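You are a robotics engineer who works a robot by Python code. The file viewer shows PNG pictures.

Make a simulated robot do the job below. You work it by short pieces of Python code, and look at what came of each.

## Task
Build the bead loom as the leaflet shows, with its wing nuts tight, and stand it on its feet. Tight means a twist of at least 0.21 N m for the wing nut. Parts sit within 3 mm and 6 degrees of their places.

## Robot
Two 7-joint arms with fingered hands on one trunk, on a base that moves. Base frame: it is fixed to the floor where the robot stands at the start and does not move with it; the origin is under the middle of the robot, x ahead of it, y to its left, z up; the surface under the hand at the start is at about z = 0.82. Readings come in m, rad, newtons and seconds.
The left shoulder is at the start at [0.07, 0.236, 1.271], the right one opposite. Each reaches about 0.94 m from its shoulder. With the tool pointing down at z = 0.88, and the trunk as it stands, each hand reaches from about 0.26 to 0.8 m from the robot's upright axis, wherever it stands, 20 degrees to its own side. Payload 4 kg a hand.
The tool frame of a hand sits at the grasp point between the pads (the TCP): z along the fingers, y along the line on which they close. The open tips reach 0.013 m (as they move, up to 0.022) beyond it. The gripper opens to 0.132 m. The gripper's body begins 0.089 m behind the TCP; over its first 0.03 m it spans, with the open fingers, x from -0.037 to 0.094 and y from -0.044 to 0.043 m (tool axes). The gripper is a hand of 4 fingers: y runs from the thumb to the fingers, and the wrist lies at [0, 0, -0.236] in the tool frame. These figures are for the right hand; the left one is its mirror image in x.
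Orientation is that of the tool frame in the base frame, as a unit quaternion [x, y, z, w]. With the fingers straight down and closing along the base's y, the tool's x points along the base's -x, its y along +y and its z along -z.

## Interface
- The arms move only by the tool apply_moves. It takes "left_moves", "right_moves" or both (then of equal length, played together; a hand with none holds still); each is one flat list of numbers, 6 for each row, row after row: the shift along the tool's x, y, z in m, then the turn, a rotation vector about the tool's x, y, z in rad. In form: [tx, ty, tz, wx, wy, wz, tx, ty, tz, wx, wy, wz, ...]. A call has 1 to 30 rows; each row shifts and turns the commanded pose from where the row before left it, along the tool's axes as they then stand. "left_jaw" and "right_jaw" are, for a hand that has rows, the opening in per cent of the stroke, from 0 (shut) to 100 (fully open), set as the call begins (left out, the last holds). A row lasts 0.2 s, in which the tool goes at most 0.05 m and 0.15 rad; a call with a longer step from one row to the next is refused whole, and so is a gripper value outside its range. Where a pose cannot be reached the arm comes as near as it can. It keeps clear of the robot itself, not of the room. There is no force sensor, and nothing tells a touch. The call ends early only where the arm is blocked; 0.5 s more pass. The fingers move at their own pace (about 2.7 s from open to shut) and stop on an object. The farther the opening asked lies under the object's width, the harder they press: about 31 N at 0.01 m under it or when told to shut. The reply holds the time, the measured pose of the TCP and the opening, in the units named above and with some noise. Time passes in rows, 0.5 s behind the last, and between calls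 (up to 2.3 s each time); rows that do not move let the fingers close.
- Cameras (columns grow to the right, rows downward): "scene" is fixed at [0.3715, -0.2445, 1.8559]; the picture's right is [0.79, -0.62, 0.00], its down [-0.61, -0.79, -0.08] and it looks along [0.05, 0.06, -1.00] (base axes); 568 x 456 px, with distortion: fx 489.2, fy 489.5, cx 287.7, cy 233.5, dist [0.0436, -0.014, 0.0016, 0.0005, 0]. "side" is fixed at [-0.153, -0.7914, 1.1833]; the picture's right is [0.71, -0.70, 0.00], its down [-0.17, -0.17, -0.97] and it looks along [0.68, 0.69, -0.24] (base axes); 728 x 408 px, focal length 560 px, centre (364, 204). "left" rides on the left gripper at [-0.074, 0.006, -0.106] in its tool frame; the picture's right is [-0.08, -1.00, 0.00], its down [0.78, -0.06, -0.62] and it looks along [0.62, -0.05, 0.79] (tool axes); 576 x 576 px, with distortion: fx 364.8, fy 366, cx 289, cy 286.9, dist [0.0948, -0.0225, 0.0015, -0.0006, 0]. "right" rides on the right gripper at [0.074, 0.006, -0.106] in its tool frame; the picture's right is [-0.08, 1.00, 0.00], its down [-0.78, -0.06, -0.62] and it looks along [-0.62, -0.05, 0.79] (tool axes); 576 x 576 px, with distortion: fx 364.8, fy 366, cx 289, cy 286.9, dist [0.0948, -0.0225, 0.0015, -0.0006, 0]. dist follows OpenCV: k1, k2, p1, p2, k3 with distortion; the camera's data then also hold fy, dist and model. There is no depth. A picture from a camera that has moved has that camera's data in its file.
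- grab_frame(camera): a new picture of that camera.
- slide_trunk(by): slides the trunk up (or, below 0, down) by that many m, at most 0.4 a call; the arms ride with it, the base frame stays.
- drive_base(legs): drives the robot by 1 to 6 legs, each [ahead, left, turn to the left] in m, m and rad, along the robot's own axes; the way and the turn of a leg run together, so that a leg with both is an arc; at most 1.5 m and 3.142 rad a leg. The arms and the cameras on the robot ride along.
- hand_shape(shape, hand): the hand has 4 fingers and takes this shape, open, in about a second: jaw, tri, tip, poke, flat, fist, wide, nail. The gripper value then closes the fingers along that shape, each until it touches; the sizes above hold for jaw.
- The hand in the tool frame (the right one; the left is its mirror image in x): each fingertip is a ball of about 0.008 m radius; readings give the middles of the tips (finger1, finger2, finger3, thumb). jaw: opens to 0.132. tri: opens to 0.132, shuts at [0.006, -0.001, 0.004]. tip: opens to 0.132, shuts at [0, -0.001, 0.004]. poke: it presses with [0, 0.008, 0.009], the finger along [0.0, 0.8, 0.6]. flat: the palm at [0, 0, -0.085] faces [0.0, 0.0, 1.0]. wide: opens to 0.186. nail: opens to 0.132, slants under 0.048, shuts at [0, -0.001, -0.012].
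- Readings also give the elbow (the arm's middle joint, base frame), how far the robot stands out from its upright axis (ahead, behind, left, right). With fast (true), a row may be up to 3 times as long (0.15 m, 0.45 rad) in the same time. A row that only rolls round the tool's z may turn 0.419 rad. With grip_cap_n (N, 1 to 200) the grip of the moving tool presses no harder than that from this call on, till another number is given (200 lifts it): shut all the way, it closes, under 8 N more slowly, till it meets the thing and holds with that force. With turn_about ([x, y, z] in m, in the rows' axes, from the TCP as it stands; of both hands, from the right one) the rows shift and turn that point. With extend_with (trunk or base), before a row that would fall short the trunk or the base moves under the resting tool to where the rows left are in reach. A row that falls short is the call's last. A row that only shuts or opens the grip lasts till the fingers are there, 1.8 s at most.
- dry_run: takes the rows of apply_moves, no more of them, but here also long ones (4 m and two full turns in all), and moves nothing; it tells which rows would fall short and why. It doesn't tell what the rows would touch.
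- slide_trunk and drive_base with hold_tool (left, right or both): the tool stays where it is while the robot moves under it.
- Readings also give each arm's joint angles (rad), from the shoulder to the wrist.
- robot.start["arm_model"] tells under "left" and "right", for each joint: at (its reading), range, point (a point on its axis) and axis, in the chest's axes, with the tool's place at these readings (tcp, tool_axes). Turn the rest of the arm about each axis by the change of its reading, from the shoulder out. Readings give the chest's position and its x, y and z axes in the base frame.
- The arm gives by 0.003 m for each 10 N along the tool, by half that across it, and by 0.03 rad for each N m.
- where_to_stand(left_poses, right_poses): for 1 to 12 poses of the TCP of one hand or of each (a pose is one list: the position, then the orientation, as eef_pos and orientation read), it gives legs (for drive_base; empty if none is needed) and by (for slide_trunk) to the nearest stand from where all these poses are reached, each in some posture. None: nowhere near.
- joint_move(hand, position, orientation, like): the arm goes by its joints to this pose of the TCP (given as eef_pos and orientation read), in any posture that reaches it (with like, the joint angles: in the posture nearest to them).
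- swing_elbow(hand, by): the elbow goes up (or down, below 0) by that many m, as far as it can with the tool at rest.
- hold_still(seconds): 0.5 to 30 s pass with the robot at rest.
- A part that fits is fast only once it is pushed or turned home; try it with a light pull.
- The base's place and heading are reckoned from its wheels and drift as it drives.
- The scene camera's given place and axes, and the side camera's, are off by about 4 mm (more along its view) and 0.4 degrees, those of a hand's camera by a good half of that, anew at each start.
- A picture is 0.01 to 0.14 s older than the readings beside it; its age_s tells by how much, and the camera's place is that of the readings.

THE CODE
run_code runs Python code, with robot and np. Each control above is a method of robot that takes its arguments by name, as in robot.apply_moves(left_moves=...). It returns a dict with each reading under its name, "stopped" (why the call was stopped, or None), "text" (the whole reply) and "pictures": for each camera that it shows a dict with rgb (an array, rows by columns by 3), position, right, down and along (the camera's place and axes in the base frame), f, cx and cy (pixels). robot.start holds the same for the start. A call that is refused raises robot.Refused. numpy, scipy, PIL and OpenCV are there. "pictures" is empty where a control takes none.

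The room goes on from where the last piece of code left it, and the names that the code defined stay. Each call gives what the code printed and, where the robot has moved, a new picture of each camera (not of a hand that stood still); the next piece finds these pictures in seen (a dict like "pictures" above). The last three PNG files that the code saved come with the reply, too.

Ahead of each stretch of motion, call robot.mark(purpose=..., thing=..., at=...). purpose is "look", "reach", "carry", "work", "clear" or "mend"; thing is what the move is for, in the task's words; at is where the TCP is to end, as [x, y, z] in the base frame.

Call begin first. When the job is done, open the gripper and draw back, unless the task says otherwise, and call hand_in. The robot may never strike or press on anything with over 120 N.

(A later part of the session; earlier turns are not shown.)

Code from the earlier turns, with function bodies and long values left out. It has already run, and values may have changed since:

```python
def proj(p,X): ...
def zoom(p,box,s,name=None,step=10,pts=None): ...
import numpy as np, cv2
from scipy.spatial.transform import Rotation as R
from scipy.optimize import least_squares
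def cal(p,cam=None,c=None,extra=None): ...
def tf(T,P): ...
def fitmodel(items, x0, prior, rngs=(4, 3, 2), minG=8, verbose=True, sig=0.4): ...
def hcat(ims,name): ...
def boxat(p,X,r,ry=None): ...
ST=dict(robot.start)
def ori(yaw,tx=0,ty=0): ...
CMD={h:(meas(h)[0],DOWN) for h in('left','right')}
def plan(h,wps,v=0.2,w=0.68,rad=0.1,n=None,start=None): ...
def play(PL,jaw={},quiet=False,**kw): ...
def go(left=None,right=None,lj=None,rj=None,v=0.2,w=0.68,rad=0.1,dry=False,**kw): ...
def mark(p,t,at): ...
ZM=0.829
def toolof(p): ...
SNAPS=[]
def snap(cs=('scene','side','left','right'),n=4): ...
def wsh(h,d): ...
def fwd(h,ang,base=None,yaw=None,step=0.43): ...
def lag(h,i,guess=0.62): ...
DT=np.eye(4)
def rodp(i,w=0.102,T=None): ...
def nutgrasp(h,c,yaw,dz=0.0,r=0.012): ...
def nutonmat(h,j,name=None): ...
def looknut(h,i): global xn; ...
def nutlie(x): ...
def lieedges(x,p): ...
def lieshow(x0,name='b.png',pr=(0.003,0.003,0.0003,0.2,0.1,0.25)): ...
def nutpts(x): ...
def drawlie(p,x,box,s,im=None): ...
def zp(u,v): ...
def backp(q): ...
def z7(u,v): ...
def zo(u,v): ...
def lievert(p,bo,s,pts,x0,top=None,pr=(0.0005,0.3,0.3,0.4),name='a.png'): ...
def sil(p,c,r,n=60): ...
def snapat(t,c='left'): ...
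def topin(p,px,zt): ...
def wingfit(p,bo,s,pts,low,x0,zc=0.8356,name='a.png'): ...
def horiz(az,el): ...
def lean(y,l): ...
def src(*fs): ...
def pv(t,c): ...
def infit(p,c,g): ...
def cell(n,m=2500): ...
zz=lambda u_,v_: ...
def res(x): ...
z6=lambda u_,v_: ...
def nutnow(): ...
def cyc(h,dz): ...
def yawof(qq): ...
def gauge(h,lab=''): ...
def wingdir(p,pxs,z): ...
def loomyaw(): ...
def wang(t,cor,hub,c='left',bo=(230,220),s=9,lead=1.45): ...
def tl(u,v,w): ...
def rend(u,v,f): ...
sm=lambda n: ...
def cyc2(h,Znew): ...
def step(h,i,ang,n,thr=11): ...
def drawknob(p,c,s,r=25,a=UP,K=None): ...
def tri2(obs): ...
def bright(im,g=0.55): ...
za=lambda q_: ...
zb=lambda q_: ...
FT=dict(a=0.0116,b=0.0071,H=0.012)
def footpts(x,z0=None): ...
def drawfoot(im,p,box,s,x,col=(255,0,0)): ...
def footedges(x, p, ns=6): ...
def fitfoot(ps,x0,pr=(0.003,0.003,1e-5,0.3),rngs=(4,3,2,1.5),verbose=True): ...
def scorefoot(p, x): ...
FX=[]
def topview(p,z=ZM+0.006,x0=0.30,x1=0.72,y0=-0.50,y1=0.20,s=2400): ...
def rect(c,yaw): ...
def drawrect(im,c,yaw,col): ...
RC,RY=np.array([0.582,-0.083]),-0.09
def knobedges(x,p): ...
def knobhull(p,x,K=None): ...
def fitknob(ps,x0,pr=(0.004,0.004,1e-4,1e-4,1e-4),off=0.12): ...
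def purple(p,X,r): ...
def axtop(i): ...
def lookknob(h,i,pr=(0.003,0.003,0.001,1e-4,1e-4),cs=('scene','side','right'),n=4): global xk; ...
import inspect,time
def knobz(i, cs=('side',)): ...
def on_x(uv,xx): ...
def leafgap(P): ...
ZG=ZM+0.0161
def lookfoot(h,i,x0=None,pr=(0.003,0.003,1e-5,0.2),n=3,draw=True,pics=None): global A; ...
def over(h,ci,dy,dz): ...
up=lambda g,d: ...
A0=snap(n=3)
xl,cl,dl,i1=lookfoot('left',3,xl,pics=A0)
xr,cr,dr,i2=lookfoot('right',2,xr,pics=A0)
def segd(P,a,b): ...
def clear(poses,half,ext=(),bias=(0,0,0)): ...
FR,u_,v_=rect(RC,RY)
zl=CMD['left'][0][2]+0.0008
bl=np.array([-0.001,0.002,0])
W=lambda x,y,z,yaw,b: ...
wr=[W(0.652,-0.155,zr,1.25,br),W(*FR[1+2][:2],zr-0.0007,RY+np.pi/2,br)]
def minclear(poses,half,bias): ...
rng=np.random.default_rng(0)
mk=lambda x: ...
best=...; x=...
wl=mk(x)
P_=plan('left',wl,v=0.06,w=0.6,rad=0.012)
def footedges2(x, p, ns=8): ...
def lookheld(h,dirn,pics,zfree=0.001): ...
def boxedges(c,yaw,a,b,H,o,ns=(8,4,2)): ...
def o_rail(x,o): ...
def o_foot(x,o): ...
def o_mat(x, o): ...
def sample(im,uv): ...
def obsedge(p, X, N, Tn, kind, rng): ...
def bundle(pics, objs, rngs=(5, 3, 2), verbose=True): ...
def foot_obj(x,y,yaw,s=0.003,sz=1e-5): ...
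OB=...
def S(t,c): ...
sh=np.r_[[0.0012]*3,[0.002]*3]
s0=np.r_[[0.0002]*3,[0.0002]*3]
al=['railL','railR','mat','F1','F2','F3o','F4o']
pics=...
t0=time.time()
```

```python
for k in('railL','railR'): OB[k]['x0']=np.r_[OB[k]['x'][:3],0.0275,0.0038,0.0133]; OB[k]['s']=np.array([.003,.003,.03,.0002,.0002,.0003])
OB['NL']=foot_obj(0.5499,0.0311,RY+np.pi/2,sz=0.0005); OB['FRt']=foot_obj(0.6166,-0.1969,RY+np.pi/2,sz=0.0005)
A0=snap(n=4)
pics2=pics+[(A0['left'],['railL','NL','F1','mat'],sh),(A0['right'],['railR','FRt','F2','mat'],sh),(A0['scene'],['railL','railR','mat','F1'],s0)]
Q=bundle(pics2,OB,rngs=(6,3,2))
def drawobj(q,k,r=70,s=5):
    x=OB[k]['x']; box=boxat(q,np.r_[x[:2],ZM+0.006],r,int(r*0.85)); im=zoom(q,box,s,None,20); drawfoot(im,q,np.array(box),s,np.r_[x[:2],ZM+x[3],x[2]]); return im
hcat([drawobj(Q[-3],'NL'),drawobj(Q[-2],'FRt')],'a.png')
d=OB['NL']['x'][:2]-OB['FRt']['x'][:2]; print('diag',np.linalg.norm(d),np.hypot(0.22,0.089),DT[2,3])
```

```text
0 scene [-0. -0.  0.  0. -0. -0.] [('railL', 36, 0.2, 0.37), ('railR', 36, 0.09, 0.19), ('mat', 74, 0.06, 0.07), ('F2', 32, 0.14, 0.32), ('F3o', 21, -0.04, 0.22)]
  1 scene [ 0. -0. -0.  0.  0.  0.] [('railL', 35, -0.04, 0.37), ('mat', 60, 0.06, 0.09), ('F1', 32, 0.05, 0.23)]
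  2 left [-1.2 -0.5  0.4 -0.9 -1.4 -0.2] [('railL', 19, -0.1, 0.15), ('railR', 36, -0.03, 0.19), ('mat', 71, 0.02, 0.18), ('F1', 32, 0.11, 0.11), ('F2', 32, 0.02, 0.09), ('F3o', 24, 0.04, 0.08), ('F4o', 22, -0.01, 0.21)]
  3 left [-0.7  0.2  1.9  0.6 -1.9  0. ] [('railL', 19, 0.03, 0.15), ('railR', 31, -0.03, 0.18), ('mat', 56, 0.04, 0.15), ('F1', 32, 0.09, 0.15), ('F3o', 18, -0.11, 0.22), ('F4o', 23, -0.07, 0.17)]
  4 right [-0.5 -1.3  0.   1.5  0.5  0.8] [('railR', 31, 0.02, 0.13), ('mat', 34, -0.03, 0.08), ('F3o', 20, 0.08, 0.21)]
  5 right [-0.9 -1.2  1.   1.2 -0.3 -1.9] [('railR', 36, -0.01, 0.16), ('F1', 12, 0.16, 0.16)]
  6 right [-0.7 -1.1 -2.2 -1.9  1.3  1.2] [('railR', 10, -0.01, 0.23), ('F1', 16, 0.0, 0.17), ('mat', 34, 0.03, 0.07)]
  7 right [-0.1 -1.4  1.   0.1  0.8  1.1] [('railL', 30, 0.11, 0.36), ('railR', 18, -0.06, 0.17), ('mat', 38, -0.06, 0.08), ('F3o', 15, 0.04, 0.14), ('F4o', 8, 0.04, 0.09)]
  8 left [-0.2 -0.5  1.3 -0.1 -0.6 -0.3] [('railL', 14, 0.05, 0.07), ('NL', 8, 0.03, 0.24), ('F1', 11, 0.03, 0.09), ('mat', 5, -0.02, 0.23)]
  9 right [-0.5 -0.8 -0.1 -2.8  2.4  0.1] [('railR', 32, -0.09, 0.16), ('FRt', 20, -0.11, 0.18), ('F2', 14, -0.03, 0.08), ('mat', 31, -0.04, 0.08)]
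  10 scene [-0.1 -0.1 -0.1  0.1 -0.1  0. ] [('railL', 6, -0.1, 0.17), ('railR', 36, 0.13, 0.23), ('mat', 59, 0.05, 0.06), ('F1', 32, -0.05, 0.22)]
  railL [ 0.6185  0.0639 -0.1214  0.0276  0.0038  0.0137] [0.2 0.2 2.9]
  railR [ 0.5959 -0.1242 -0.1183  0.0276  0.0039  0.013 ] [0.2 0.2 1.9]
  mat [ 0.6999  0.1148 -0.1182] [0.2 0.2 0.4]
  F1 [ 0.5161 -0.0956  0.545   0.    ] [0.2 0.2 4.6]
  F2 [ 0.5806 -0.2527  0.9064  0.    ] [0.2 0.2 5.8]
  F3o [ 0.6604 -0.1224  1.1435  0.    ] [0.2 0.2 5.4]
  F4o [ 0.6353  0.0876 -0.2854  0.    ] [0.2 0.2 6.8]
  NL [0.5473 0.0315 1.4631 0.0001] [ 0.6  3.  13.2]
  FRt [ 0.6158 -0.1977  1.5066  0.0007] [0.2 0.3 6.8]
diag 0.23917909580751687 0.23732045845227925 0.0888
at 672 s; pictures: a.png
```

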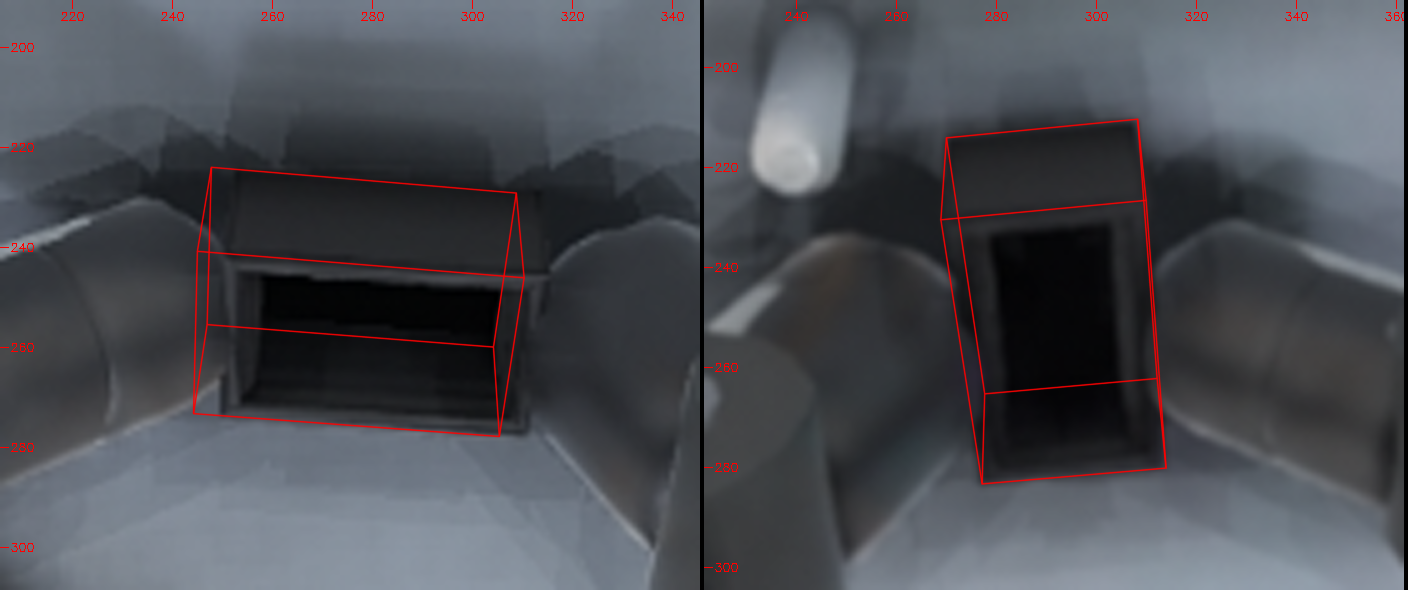

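```python
def o_cav(x,o):
    e1=np.array([np.cos(x[2]),np.sin(x[2]),0]); e2=np.array([-e1[1],e1[0],0]); c=np.r_[x[:2],ZM+x[3]+0.011]; a,b=0.00915,0.00465
    B=np.array([c+i*a*e1+j*b*e2 for i,j in((1,1),(-1,1),(-1,-1),(1,-1))]); nrm=[e2,-e1,-e2,e1]; X=[];N=[];Tn=[]
    for k in range(4):
        t=B[(k+1)%4]-B[k]; n=(8,5)[k%2]
        for s_ in (np.arange(n)+0.8)/(n+0.6): X.append(B[k]+t*s_); N.append(nrm[k]); Tn.append(t/np.linalg.norm(t))
    return np.array(X),np.array(N),np.array(Tn)
def o_footc(x,o):
    X,N,Tn,vis=o_foot(x,o); X2,N2,T2=o_cav(x,o); return np.vstack([X,X2]),np.vstack([N,N2]),np.vstack([Tn,T2]),vis
_obs=obsedge
def obsedge(p,X,N,Tn,kind,rng):
    if kind!='darkc': return _obs(p,X,N,Tn,kind,rng)
    e,n,g=_obs(p,X,N,Tn,'dark',rng); m=26
    if p['f']/np.linalg.norm(X[-1]-p['position'])<1900: g[-m:]=False; return e,n,g
    uv=proj(p,X[-m:]); nn=n[-m:]; im=p['rgb'].astype(np.float32).mean(2); r=min(rng,3); ss=np.arange(-r-1,r+1.01,0.25)
    F=sample(im,(uv[:,None]+ss[None,:,None]*nn[:,None]).reshape(-1,2)).reshape(m,-1); G=F[:,6:]-F[:,:-6]; s2=ss[3:-3]; k=G.argmax(1); i=np.arange(m)
    e[-m:]=uv+s2[k][:,None]*nn; g[-m:]=(G[i,k]>7)&(k>0)&(k<len(s2)-1)&(F[i,k]<24)
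    return e,n,g
for k in('NL','FRt'): OB[k]['f']=o_footc; OB[k]['kind']='darkc'
OB['NL']['x']=np.array([0.5473,0.0295,1.485,0.0001])
for k in('railL','railR','mat','F1','F2'): OB[k]['x0']=OB[k]['x'].copy(); OB[k]['s']=np.maximum(OB[k]['sd']*0.6,1e-5)
sub=lambda *ks:{k:OB[k] for k in ks}
Q=bundle(pics2[-3:],sub('railL','railR','mat','F1','F2','NL','FRt'),rngs=(3,2,2))
hcat([drawobj(Q[-3],'NL'),drawobj(Q[-2],'FRt')],'a.png')
d=OB['NL']['x'][:2]-OB['FRt']['x'][:2]; print('diag',np.linalg.norm(d),np.hypot(0.22,0.0888),np.arctan2(-d[1],-d[0])+np.arctan2(0.22,0.0888))
```

```text
0 left [-0.2 -0.5  1.3  0.2 -0.4 -0. ] [('railL', 14, 0.01, 0.09), ('NL', 28, -0.23, 0.34), ('F1', 11, 0.03, 0.07), ('mat', 5, -0.04, 0.21)]
  1 right [-0.4 -0.5 -0.  -1.4  1.4 -0. ] [('railR', 32, -0.1, 0.15), ('FRt', 44, 0.03, 0.46), ('F2', 14, -0.04, 0.05), ('mat', 31, -0.01, 0.09)]
  2 scene [-0.  -0.1 -0.1  0.1 -0.   0. ] [('railL', 6, -0.16, 0.16), ('railR', 36, 0.11, 0.22), ('mat', 59, 0.04, 0.05), ('F1', 32, -0.05, 0.21)]
  railL [ 0.6185  0.0638 -0.1214  0.0276  0.0038  0.0137] [0.1 0.1 1.6]
  railR [ 0.5959 -0.1242 -0.1181  0.0276  0.0039  0.013 ] [0.1 0.1 1.1]
  mat [ 0.6999  0.1147 -0.1182] [0.1 0.1 0.2]
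  F1 [ 0.5161 -0.0956  0.5453  0.    ] [0.1 0.1 2.6]
  F2 [ 0.5805 -0.2526  0.9066  0.    ] [0.1 0.1 3. ]
  NL [0.5476 0.0293 1.4515 0.0004] [0.3 0.1 9.8]
  FRt [ 0.6159 -0.1977  1.5069  0.0009] [0.1 0.2 5.9]
diag 0.23710263400232767 0.23724552682822073 -0.0915194292439021
at 672 s; pictures: a.png
```

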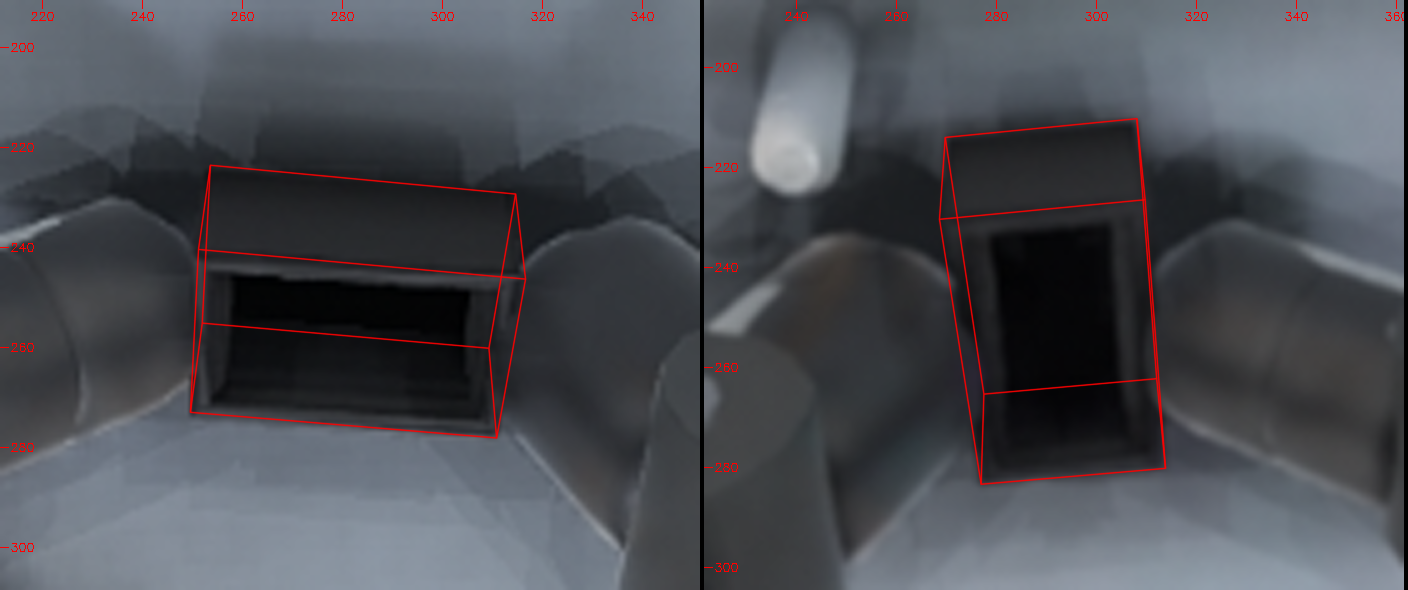

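```python
mark('carry','rubber feet',CMD['right'][0].tolist())
p,q=CMD['right']; g=(p+[0,0,-0.0009],R.from_rotvec([0,0,-0.027])*q)
play({'right':[g]})
mark('clear','rubber feet',(CMD['right'][0]+[0,0,0.03]).tolist())
play({'left':[CMD['left']]*2+[wsh('left',[0,0,8]),wsh('left',[0,0,28])],'right':[CMD['right']]*2+[wsh('right',[0,0,8]),wsh('right',[0,0,28])]},{'left':0.036,'right':0.027},grip_cap_n=20)
A0=snap(n=4)
for k in('NL','FRt'): OB[k]['x'][3]=0; OB[k]['s'][3]=1e-5; OB[k]['x'][2]=1.48; OB[k]['f']=o_foot; OB[k]['kind']='dark'
Q=bundle([(A0['left'],['railL','NL','F1','mat'],sh),(A0['right'],['railR','FRt','F2','mat','railL'],sh),(A0['scene'],['railL','railR','mat','F1'],s0)],sub('railL','railR','mat','F1','F2','NL','FRt'),rngs=(5,3,2))
hcat([drawobj(Q[-3],'NL'),drawobj(Q[-2],'FRt')],'a.png')
d=OB['NL']['x'][:2]-OB['FRt']['x'][:2]; print('diag',np.linalg.norm(d),np.hypot(0.22,0.0888),np.arctan2(-d[1],-d[0])+np.arctan2(0.22,0.0888))
```

```text
t 673.0 rows 1
right pos [ 0.6176 -0.1977  0.845 ] err mm [ 0.2 -0.1 -1.1] rot err mrad [ 0.2  2.8 -1.8] open 0.0122 j [ 1.67  0.39 -2.17  1.29 -1.04  0.24 -0.52]
t 675.3 rows 4
left pos [0.5461 0.0293 0.8742] err mm [-2.5  0.7  1.6] rot err mrad [ 0.2  4.  -0. ] open 0.0356 j [ 1.77  0.11 -2.17  1.48 -1.01  0.24 -1.85]
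right pos [ 0.6162 -0.1978  0.8728] err mm [-1.2 -0.2 -1.3] rot err mrad [ 0.   0.  -1.8] open 0.027 j [ 1.72  0.41 -2.16  1.33 -1.09  0.26 -0.51]
  0 left [-1.4 -0.1  0.1 -0.4 -0.3  0.4] [('railL', 16, -0.02, 0.18), ('NL', 25, -0.13, 0.2), ('F1', 23, -0.05, 0.1), ('mat', 12, 0.0, 0.09)]
  1 right [-0.4 -1.6  2.  -1.1  1.   0.6] [('railR', 36, -0.05, 0.2), ('FRt', 31, -0.03, 0.19), ('F2', 12, -0.0, 0.07), ('mat', 37, -0.04, 0.11), ('railL', 28, 0.06, 0.22)]
  2 scene [-0.  -0.  -0.   0.1 -0.   0. ] [('railL', 13, -0.22, 0.37), ('railR', 36, 0.12, 0.19), ('mat', 56, 0.08, 0.08), ('F1', 32, -0.11, 0.24)]
  railL [ 0.6184  0.0638 -0.121   0.0276  0.0038  0.0136] [0.1 0.1 1.7]
  railR [ 0.5959 -0.1241 -0.118   0.0276  0.0039  0.013 ] [0.1 0.1 1.1]
  mat [ 0.6999  0.1147 -0.1182] [0.1 0.1 0.2]
  F1 [ 0.5161 -0.0956  0.5448  0.    ] [0.1 0.1 2.5]
  F2 [ 0.5806 -0.2527  0.9054  0.    ] [0.1 0.1 3.1]
  NL [0.5477 0.0295 1.4831 0.    ] [0.1 0.1 8.2]
  FRt [ 0.6163 -0.1981  1.46    0.    ] [0.1 0.1 6.6]
diag 0.23776658746391052 0.23724552682822073 -0.09088625928613925
at 675 s; pictures: scene, right, left, side, a.png
```

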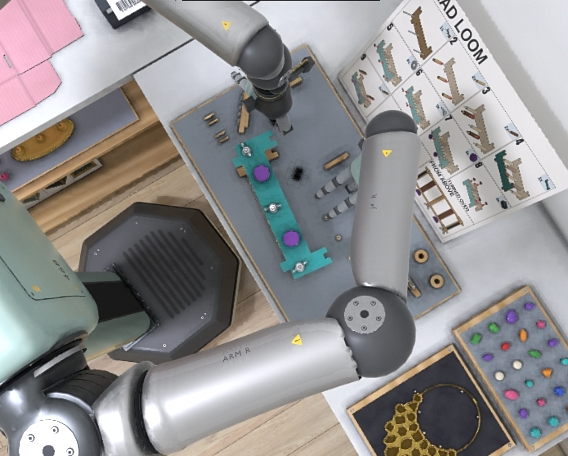

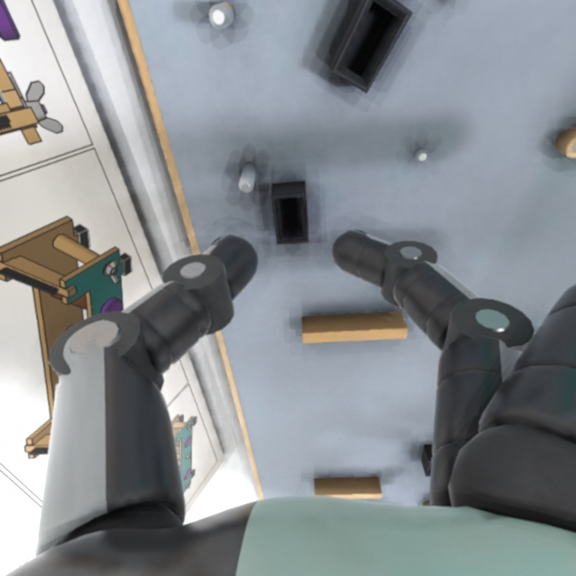

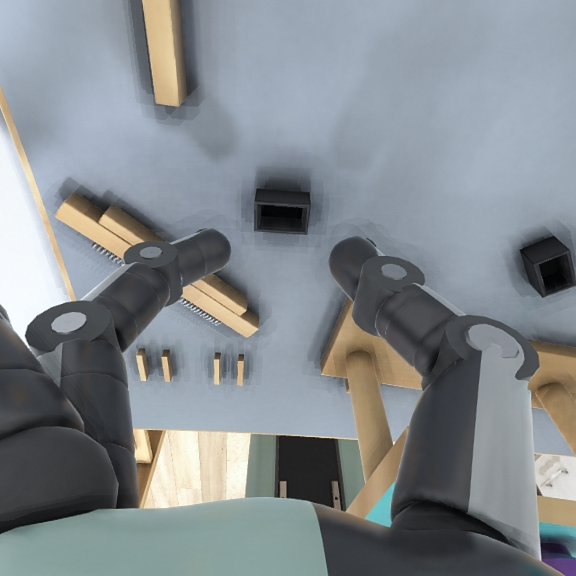

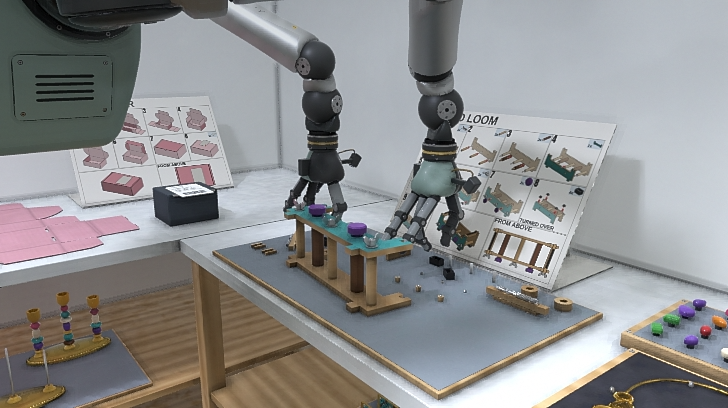

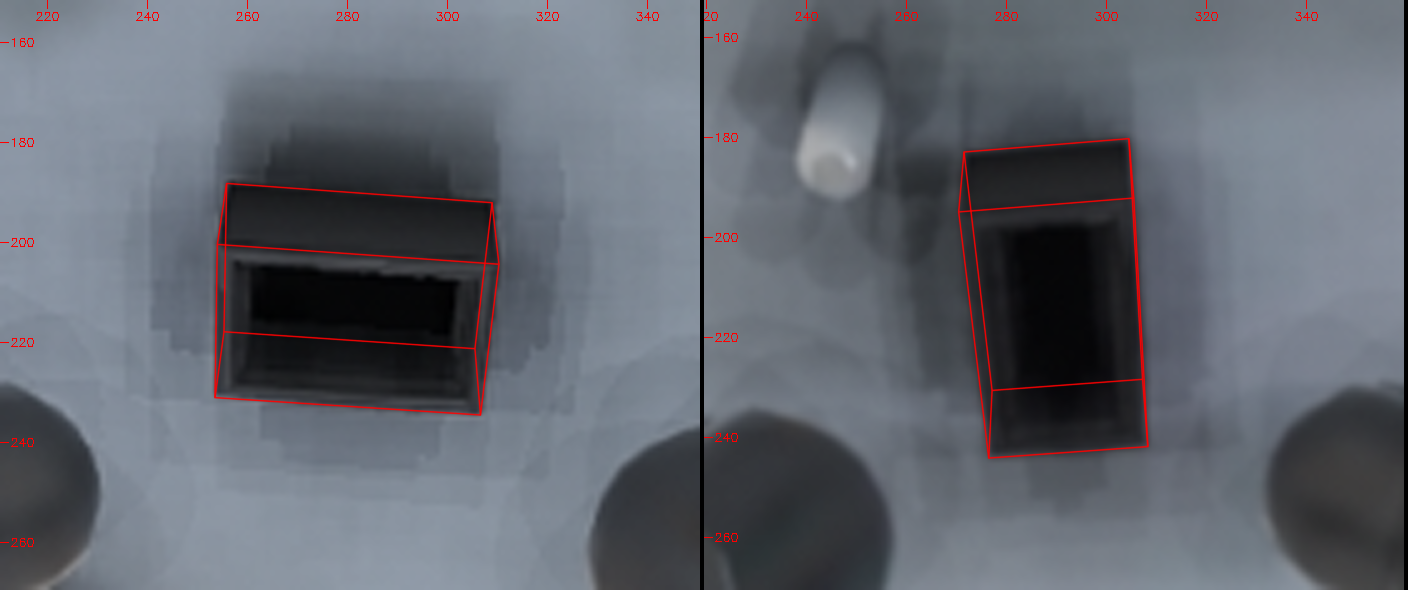

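```python
RC=np.array([0.582,-0.0843]); RY=-0.091
def rect(c,yaw):
    u=np.array([np.sin(yaw),-np.cos(yaw),0]); v=np.array([np.cos(yaw),np.sin(yaw),0]); c=np.r_[c,ZM]
    return [c+u*0.11*i+v*0.0444*j for i,j in((-1,-1),(-1,1),(1,-1),(1,1))],u,v
FR,u_,v_=rect(RC,RY); print(np.round(FR,4))
yl=OB['F1']['x'][2]-np.pi/2; yr=OB['F2']['x'][2]+np.pi/2
tL=np.r_[OB['F1']['x'][:2],ZG+0.025]-np.array([-0.001,0.001,0.001])
wl=[(np.r_[0.548,-0.045,0.876],ori(-0.5)),(tL,ori(yl))]; wr=[(np.r_[0.593,-0.282,0.885],ori(yr))]
go(left=wl,right=wr,dry=True,rad=0.04)
```

```text
[[ 0.5478  0.0293  0.829 ]
 [ 0.6362  0.0212  0.829 ]
 [ 0.5278 -0.1898  0.829 ]
 [ 0.6162 -0.1979  0.829 ]]
8 every row is in reach
left fingertips at the last pose, as now bent (base frame): [[0.616, -0.062, 0.882], [0.539, -0.081, 0.865], [0.592, -0.022, 0.882], [0.493, -0.109, 0.866]]
right fingertips at the last pose, as now bent (base frame): [[0.546, -0.377, 0.895], [0.578, -0.299, 0.879], [0.51, -0.348, 0.896], [0.606, -0.263, 0.88]]
at 675 s; pictures: scene, side
```

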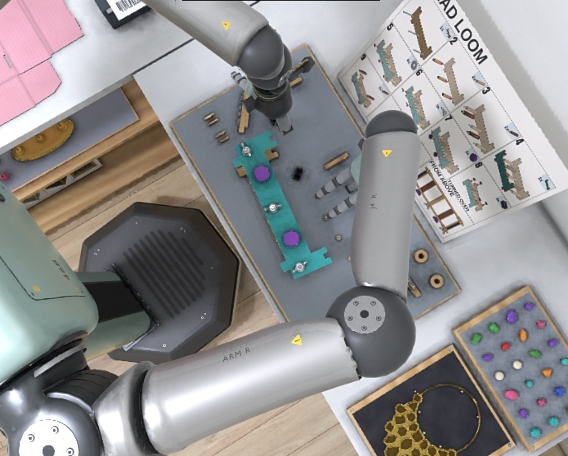

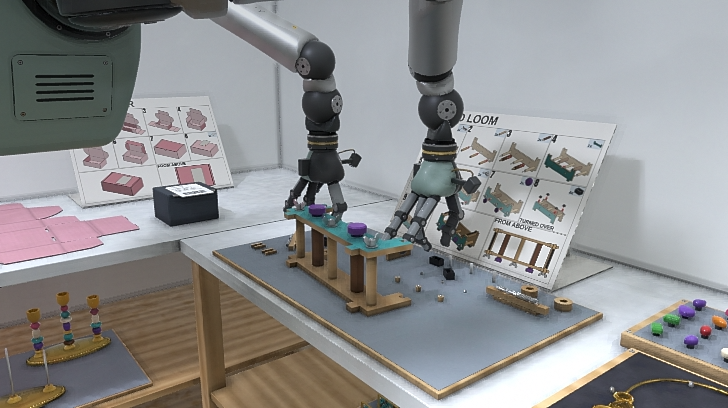

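```python
mark('reach','rubber feet',tL.tolist())
go(left=wl,right=wr,rj=0.036,rad=0.04)
FX[0]=np.r_[OB['F1']['x'][:2],ZM,OB['F1']['x'][2]]; FX[1]=np.r_[OB['F2']['x'][:2],ZM,OB['F2']['x'][2]]
A0=snap(n=3); xl,cl,dl,i1=lookfoot('left',0,pics=A0); hcat([i1,zoom(A0['side'],(290,130,480,290),4,None,20)],'a.png')
```

```text
t 677.4 rows 8
left pos [ 0.5178 -0.0948  0.8689] err mm [ 0.7  1.8 -0.2] rot err mrad [ 4.5 -0.2  2.1] open 0.0356 j [ 1.8  -0.23 -2.22  1.32 -0.93  0.38 -2.57]
right pos [ 0.5916 -0.2812  0.8838] err mm [-1.4  0.8 -1.2] rot err mrad [ 1.9 -0.7  5.4] open 0.0357 j [ 1.8   0.62 -2.2   1.47 -1.09  0.22 -1.63]
left foot 0 [ 0.5163 -0.0955  0.829   0.5473] in tool mm [-0.6 -0.4 39.9] yaw off 0.002 open 0.0356
at 677 s; pictures: scene, right, left, side, a.png
```

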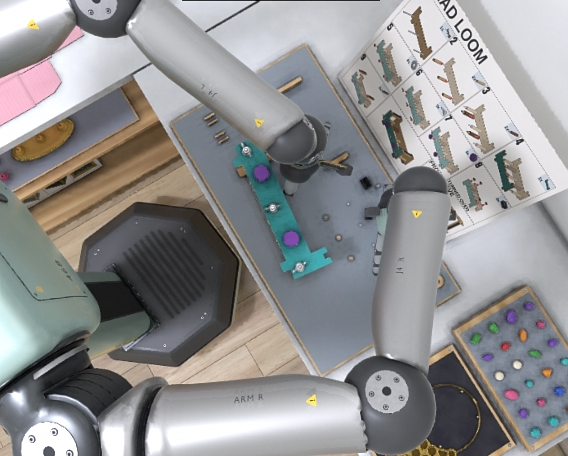

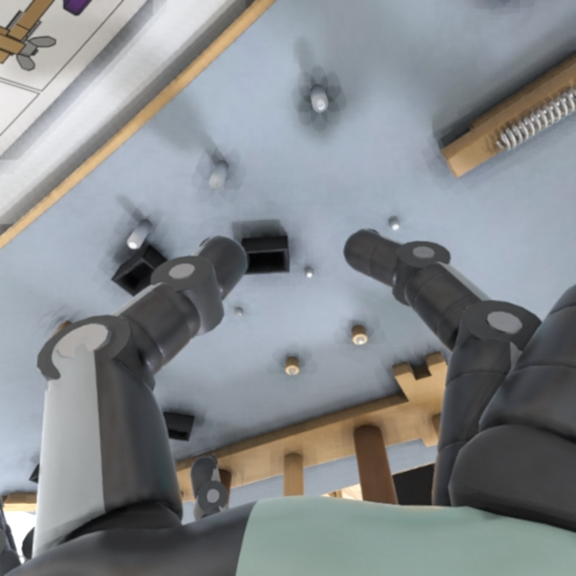

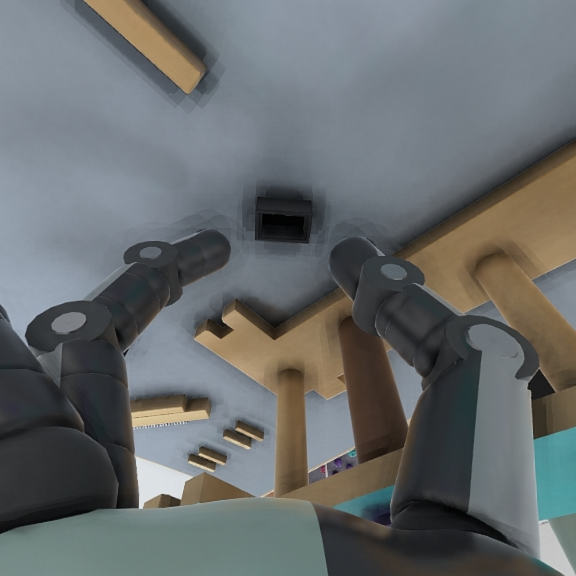

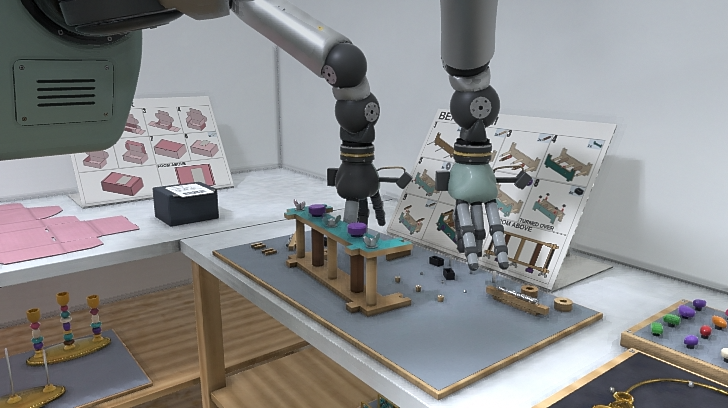

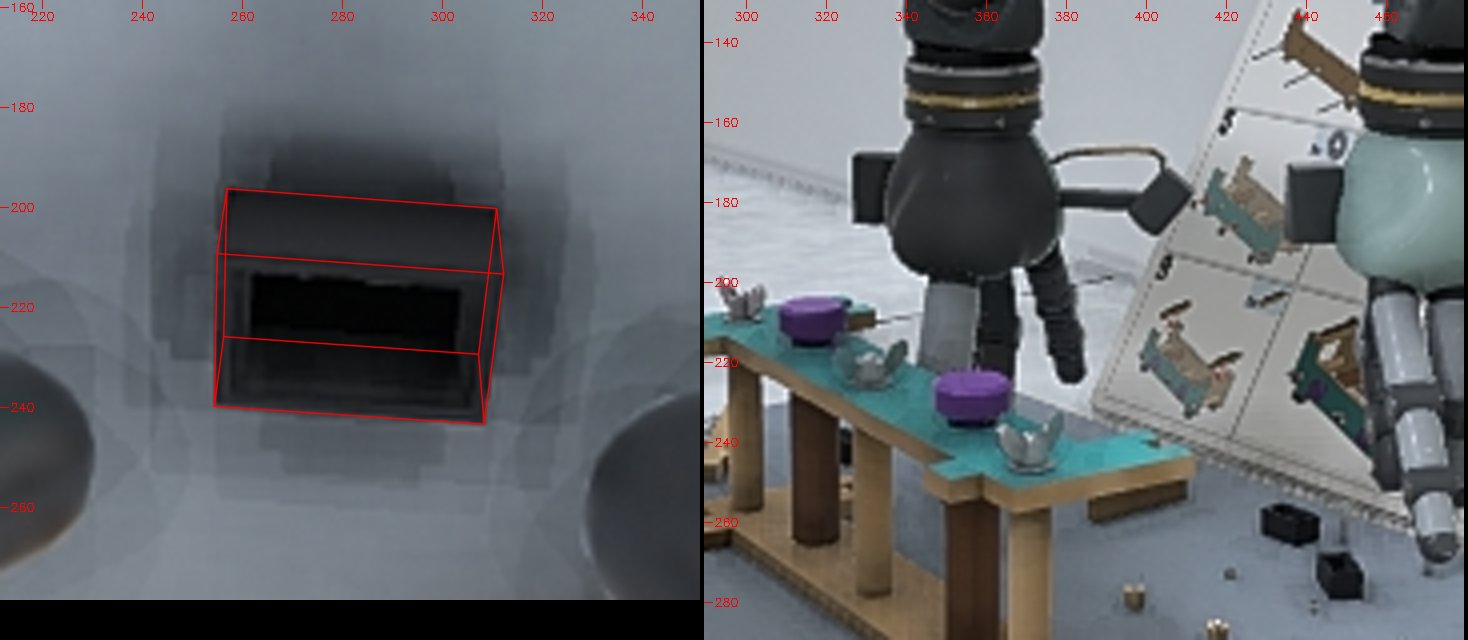

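```python
gl=over('left',cl+[0,0.0005,0],dl,0.0242)
mark('reach','rubber feet',gl[0].tolist())
play({'left':[up(gl,0.011),up(gl,0.003),gl]})
play({'left':[gl]*2},{'left':0.020},grip_cap_n=8)
A0=snap(('left',),3); print(ST['left_fingertips']); zoom(A0['left'],(190,170,370,320),5,'a.png',20);
```

```text
t 678.3 rows 3
left pos [ 0.5181 -0.095   0.8457] err mm [0.6 2.1 0.8] rot err mrad [-1.  -1.7  2. ] open 0.0356 j [ 1.75 -0.24 -2.25  1.29 -0.9   0.35 -2.57]
t 679.8 rows 2
left pos [ 0.5184 -0.0951  0.8459] err mm [0.9 2.  1. ] rot err mrad [-3.7 -2.5  2. ] open 0.0208 j [ 1.75 -0.24 -2.25  1.29 -0.9   0.35 -2.57]
[[-0.0234, 0.0951, -0.0063], [-0.0005, 0.0154, 0.0048], [0.0224, 0.0941, -0.0052], [0.0009, -0.0205, 0.0027]]
at 680 s; pictures: scene, left, side, a.png
```

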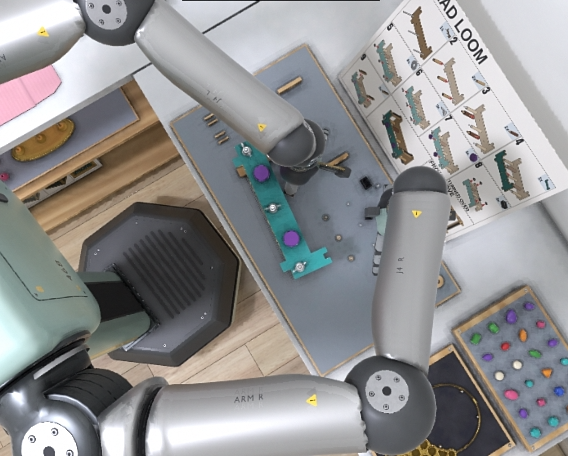

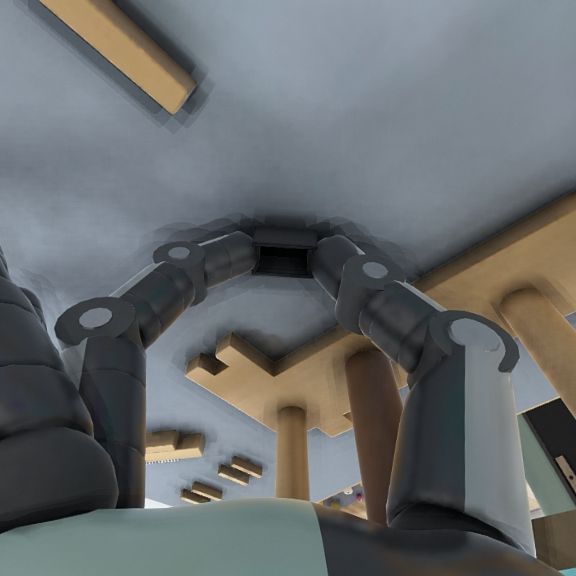

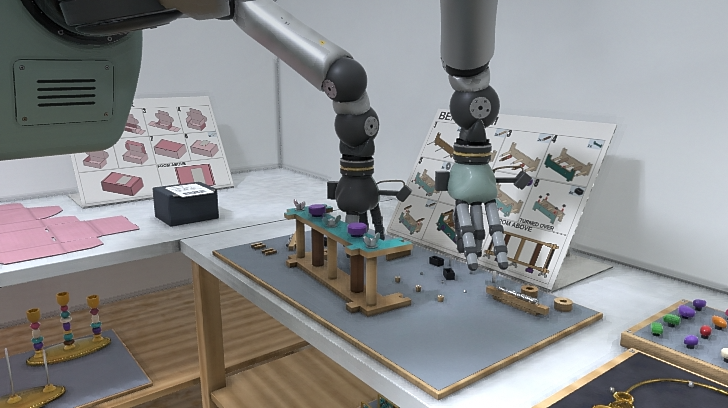

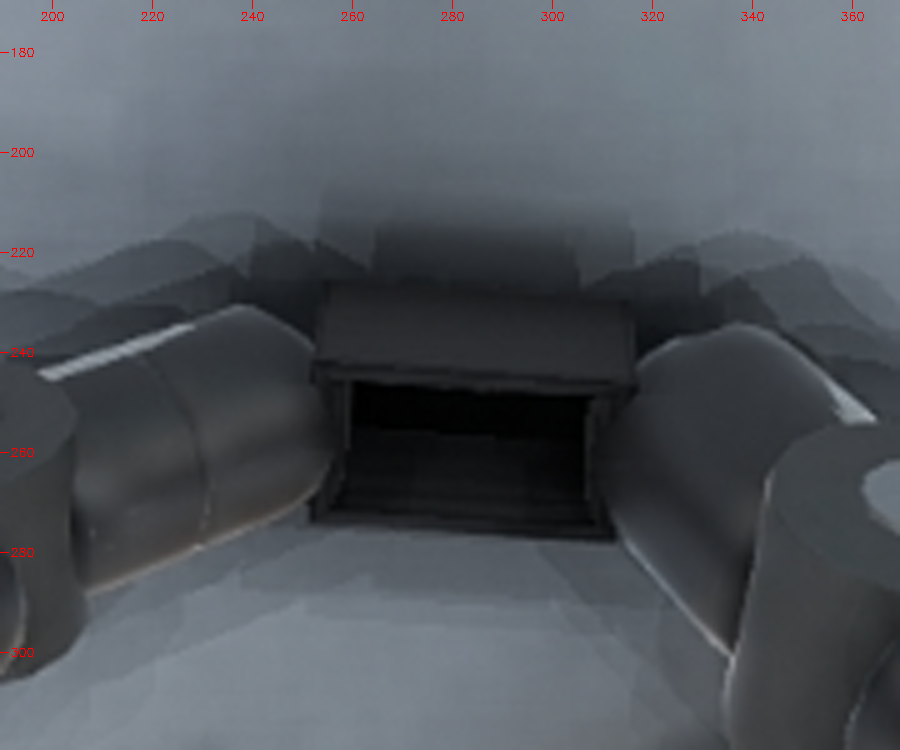

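```python
z=CMD['left'][0][2]; e=np.r_[FR[1][:2]+[0.001,-0.001],z-0.0003]; p0=CMD['left'][0]
wl=[(p0+(e-p0)*0.4+[0,0,0.002],ori(-0.62)),(p0+(e-p0)*0.85+[0,0,0.0025],ori(-0.15)),(e,ori(RY))]
tR=np.r_[OB['F2']['x'][:2],ZG+0.025]-np.array([-0.0013,0.0008,-0.001])
PLl=plan('left',wl,v=0.08,w=0.6,rad=0.02); n=len(PLl); PLr=[CMD['right']]*(n-4)+plan('right',[(tR,ori(yr))],n=4); print(n)
mark('carry','rubber feet',e.tolist())
play({'left':PLl,'right':PLr})
A0=snap(n=4); xr,cr,dr,i2=lookfoot('right',1,pics=A0)
for k in('NL','FRt'): OB[k]['x0']=OB[k]['x'].copy(); OB[k]['s']=np.r_[0.0002,0.0002,0.01,1e-5]
T=toolof(A0['left']); OB['FL']=foot_obj(*tf(T,[0.0005,-0.002,0.016])[:2],RY+np.pi/2,sz=0.0006); OB['FL'].update(f=o_footc,kind='darkc')
Q=bundle([(A0['left'],['railL','NL','FL','mat','railR'],sh)],sub('railL','railR','mat','NL','FL'),rngs=(5,3,2))
hcat([drawobj(Q[0],'FL'),i2],'a.png'); print(FR[1])
```

```text
11
t 682.5 rows 11
left pos [0.6373 0.0229 0.8461] err mm [0.1 2.7 1.5] rot err mrad [ 2.  -0.1 -1. ] open 0.0201 j [ 1.63 -0.08 -2.23  0.92 -1.04  0.43 -2.13]
right pos [ 0.581  -0.2529  0.8692] err mm [-0.9  0.6 -1.9] rot err mrad [-0.  -0.   3.5] open 0.0357 j [ 1.76  0.59 -2.18  1.52 -1.08  0.18 -1.56]
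right foot 1 [ 0.579  -0.2526  0.829   0.9062] in tool mm [-0.2  0.9 40.3] yaw off -0.004 open 0.0357
  0 left [-0.6  1.2  2.  -0.3 -2.2  0.6] [('railL', 17, 0.06, 0.14), ('NL', 32, -0.07, 0.18), ('FL', 26, -0.26, 0.26), ('mat', 25, 0.02, 0.07)]
  railL [ 0.6184  0.0638 -0.1216  0.0275  0.0038  0.0136] [0.1 0.1 1.5]
  railR [ 0.5959 -0.1242 -0.1183  0.0276  0.0039  0.013 ] [0.1 0.1 1.2]
  mat [ 0.7     0.1147 -0.1181] [0.1 0.1 0.2]
  NL [0.5477 0.0298 1.4791 0.    ] [0.2 0.1 7.2]
  FL [0.6365 0.0203 1.4626 0.0011] [0.3 0.2 9.2]
[0.6362 0.0212 0.829 ]
at 683 s; pictures: scene, right, left, side, a.png
```

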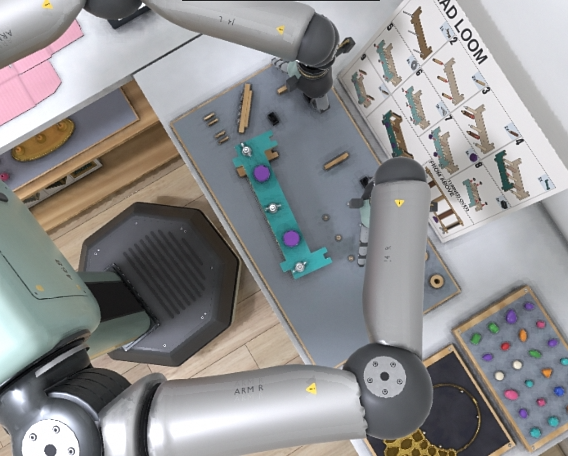

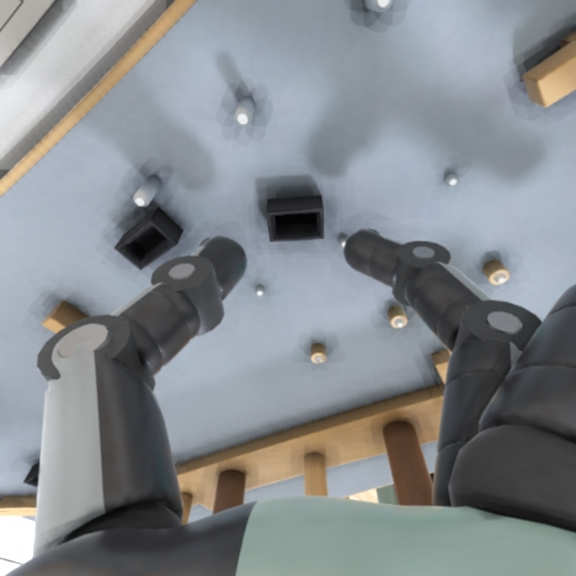

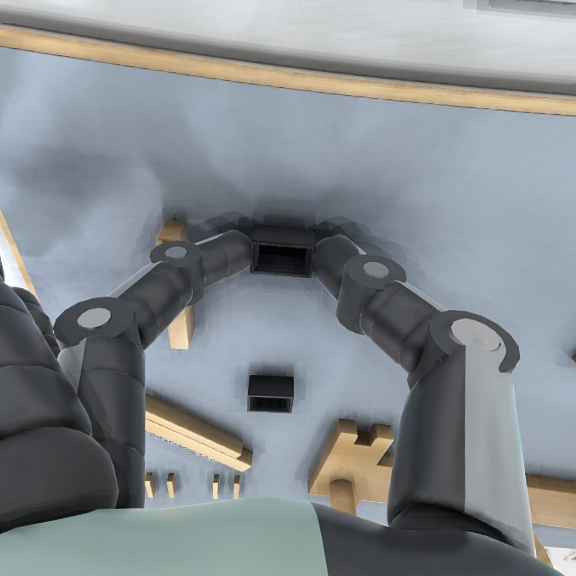

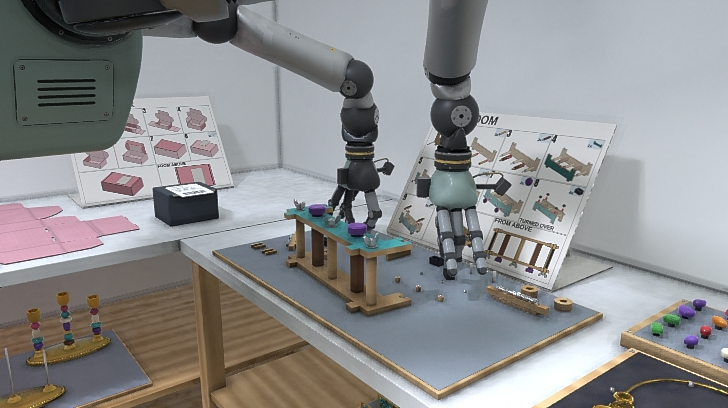

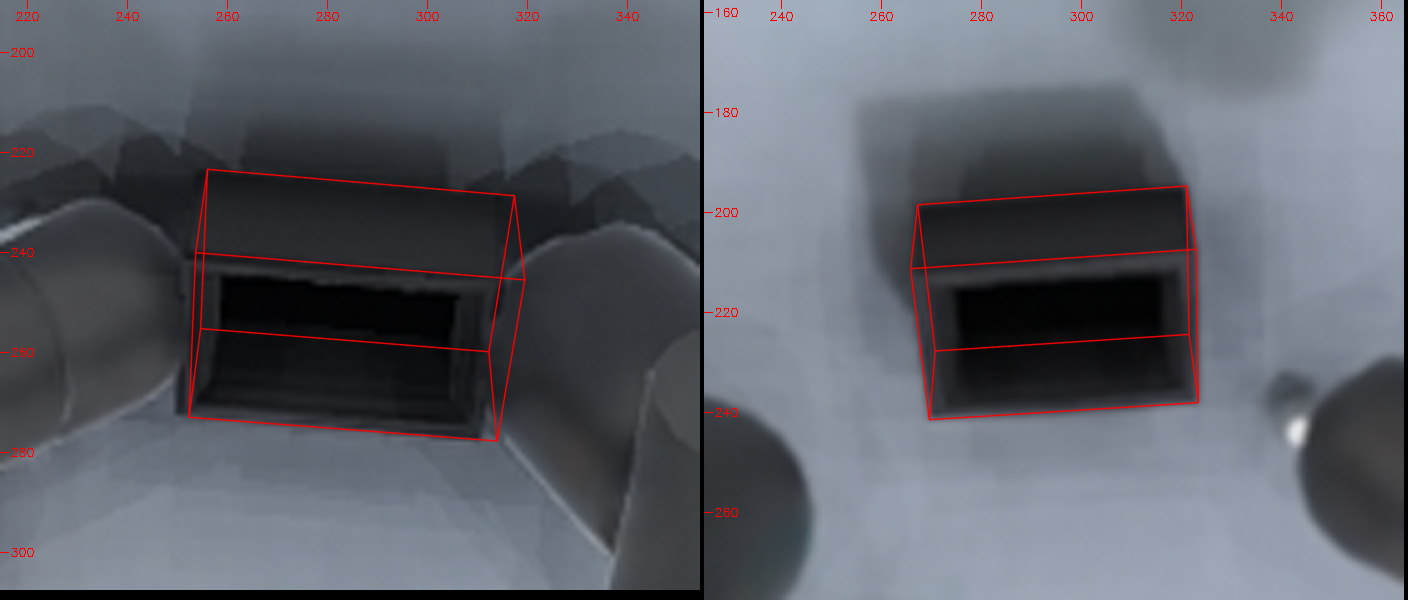

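```python
gr=over('right',cr+[0,0.0008,0],dr,0.0247); gl=wsh('left',[0,0,-0.7])
mark('reach','rubber feet',gr[0].tolist())
play({'left':[gl,gl,gl],'right':[up(gr,0.011),up(gr,0.003),gr]},{'left':0.029},grip_cap_n=20)
play({'left':[up(gl,0.008),up(gl,0.028)],'right':[gr,gr]},{'right':0.020},grip_cap_n=8)
A0=snap(n=4)
OB['FL']=foot_obj(0.6362,0.0214,RY+np.pi/2)
Q=bundle([(A0['left'],['railL','NL','FL','mat','railR'],sh)],sub('railL','railR','mat','NL','FL'),rngs=(5,3,2))
hcat([drawobj(Q[0],'FL'),zoom(A0['right'],(220,190,370,310),5,None,20)],'a.png'); print(FR[1],ST['right_fingertips'])
```

```text
t 684.3 rows 3
left pos [0.6374 0.0229 0.846 ] err mm [0.2 2.7 2.1] rot err mrad [ 2.  -0.1 -3. ] open 0.0293 j [ 1.63 -0.07 -2.23  0.93 -1.04  0.43 -2.13]
right pos [ 0.5796 -0.2541  0.8459] err mm [-1.   0.6 -0.5] rot err mrad [ 2.5  1.2 -1.6] open 0.0357 j [ 1.71  0.58 -2.18  1.49 -1.04  0.16 -1.56]
t 685.2 rows 2
left pos [0.6358 0.0234 0.874 ] err mm [-1.4  3.2  2.1] rot err mrad [ 1.9 -2.1 -1. ] open 0.0288 j [ 1.69 -0.05 -2.21  0.98 -1.07  0.44 -2.12]
right pos [ 0.5793 -0.2539  0.846 ] err mm [-1.3  0.8 -0.4] rot err mrad [ 2.5  1.2 -1.6] open 0.0232 j [ 1.71  0.58 -2.18  1.49 -1.04  0.16 -1.56]
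  0 left [-0.1  1.1  1.9  0.2 -1.9  2.1] [('railL', 22, 0.04, 0.25), ('NL', 28, 0.01, 0.15), ('FL', 26, -0.04, 0.19), ('mat', 37, 0.01, 0.13), ('railR', 10, -0.23, 0.23)]
  railL [ 0.6183  0.0639 -0.1207  0.0275  0.0038  0.0137] [0.1 0.1 1.6]
  railR [ 0.5958 -0.1241 -0.1184  0.0276  0.0039  0.013 ] [0.1 0.1 1.2]
  mat [ 0.7002  0.1146 -0.118 ] [0.1 0.1 0.2]
  NL [0.5476 0.0295 1.4886 0.    ] [0.1 0.1 7.8]
  FL [0.6355 0.0211 1.4864 0.    ] [0.1 0.1 8.4]
[0.6362 0.0212 0.829 ] [[0.0239, 0.1023, -0.0115], [-0.0011, 0.0186, 0.005], [-0.0233, 0.1015, -0.0122], [-0.0002, -0.02, 0.0032]]
at 685 s; pictures: scene, right, left, side, a.png
```

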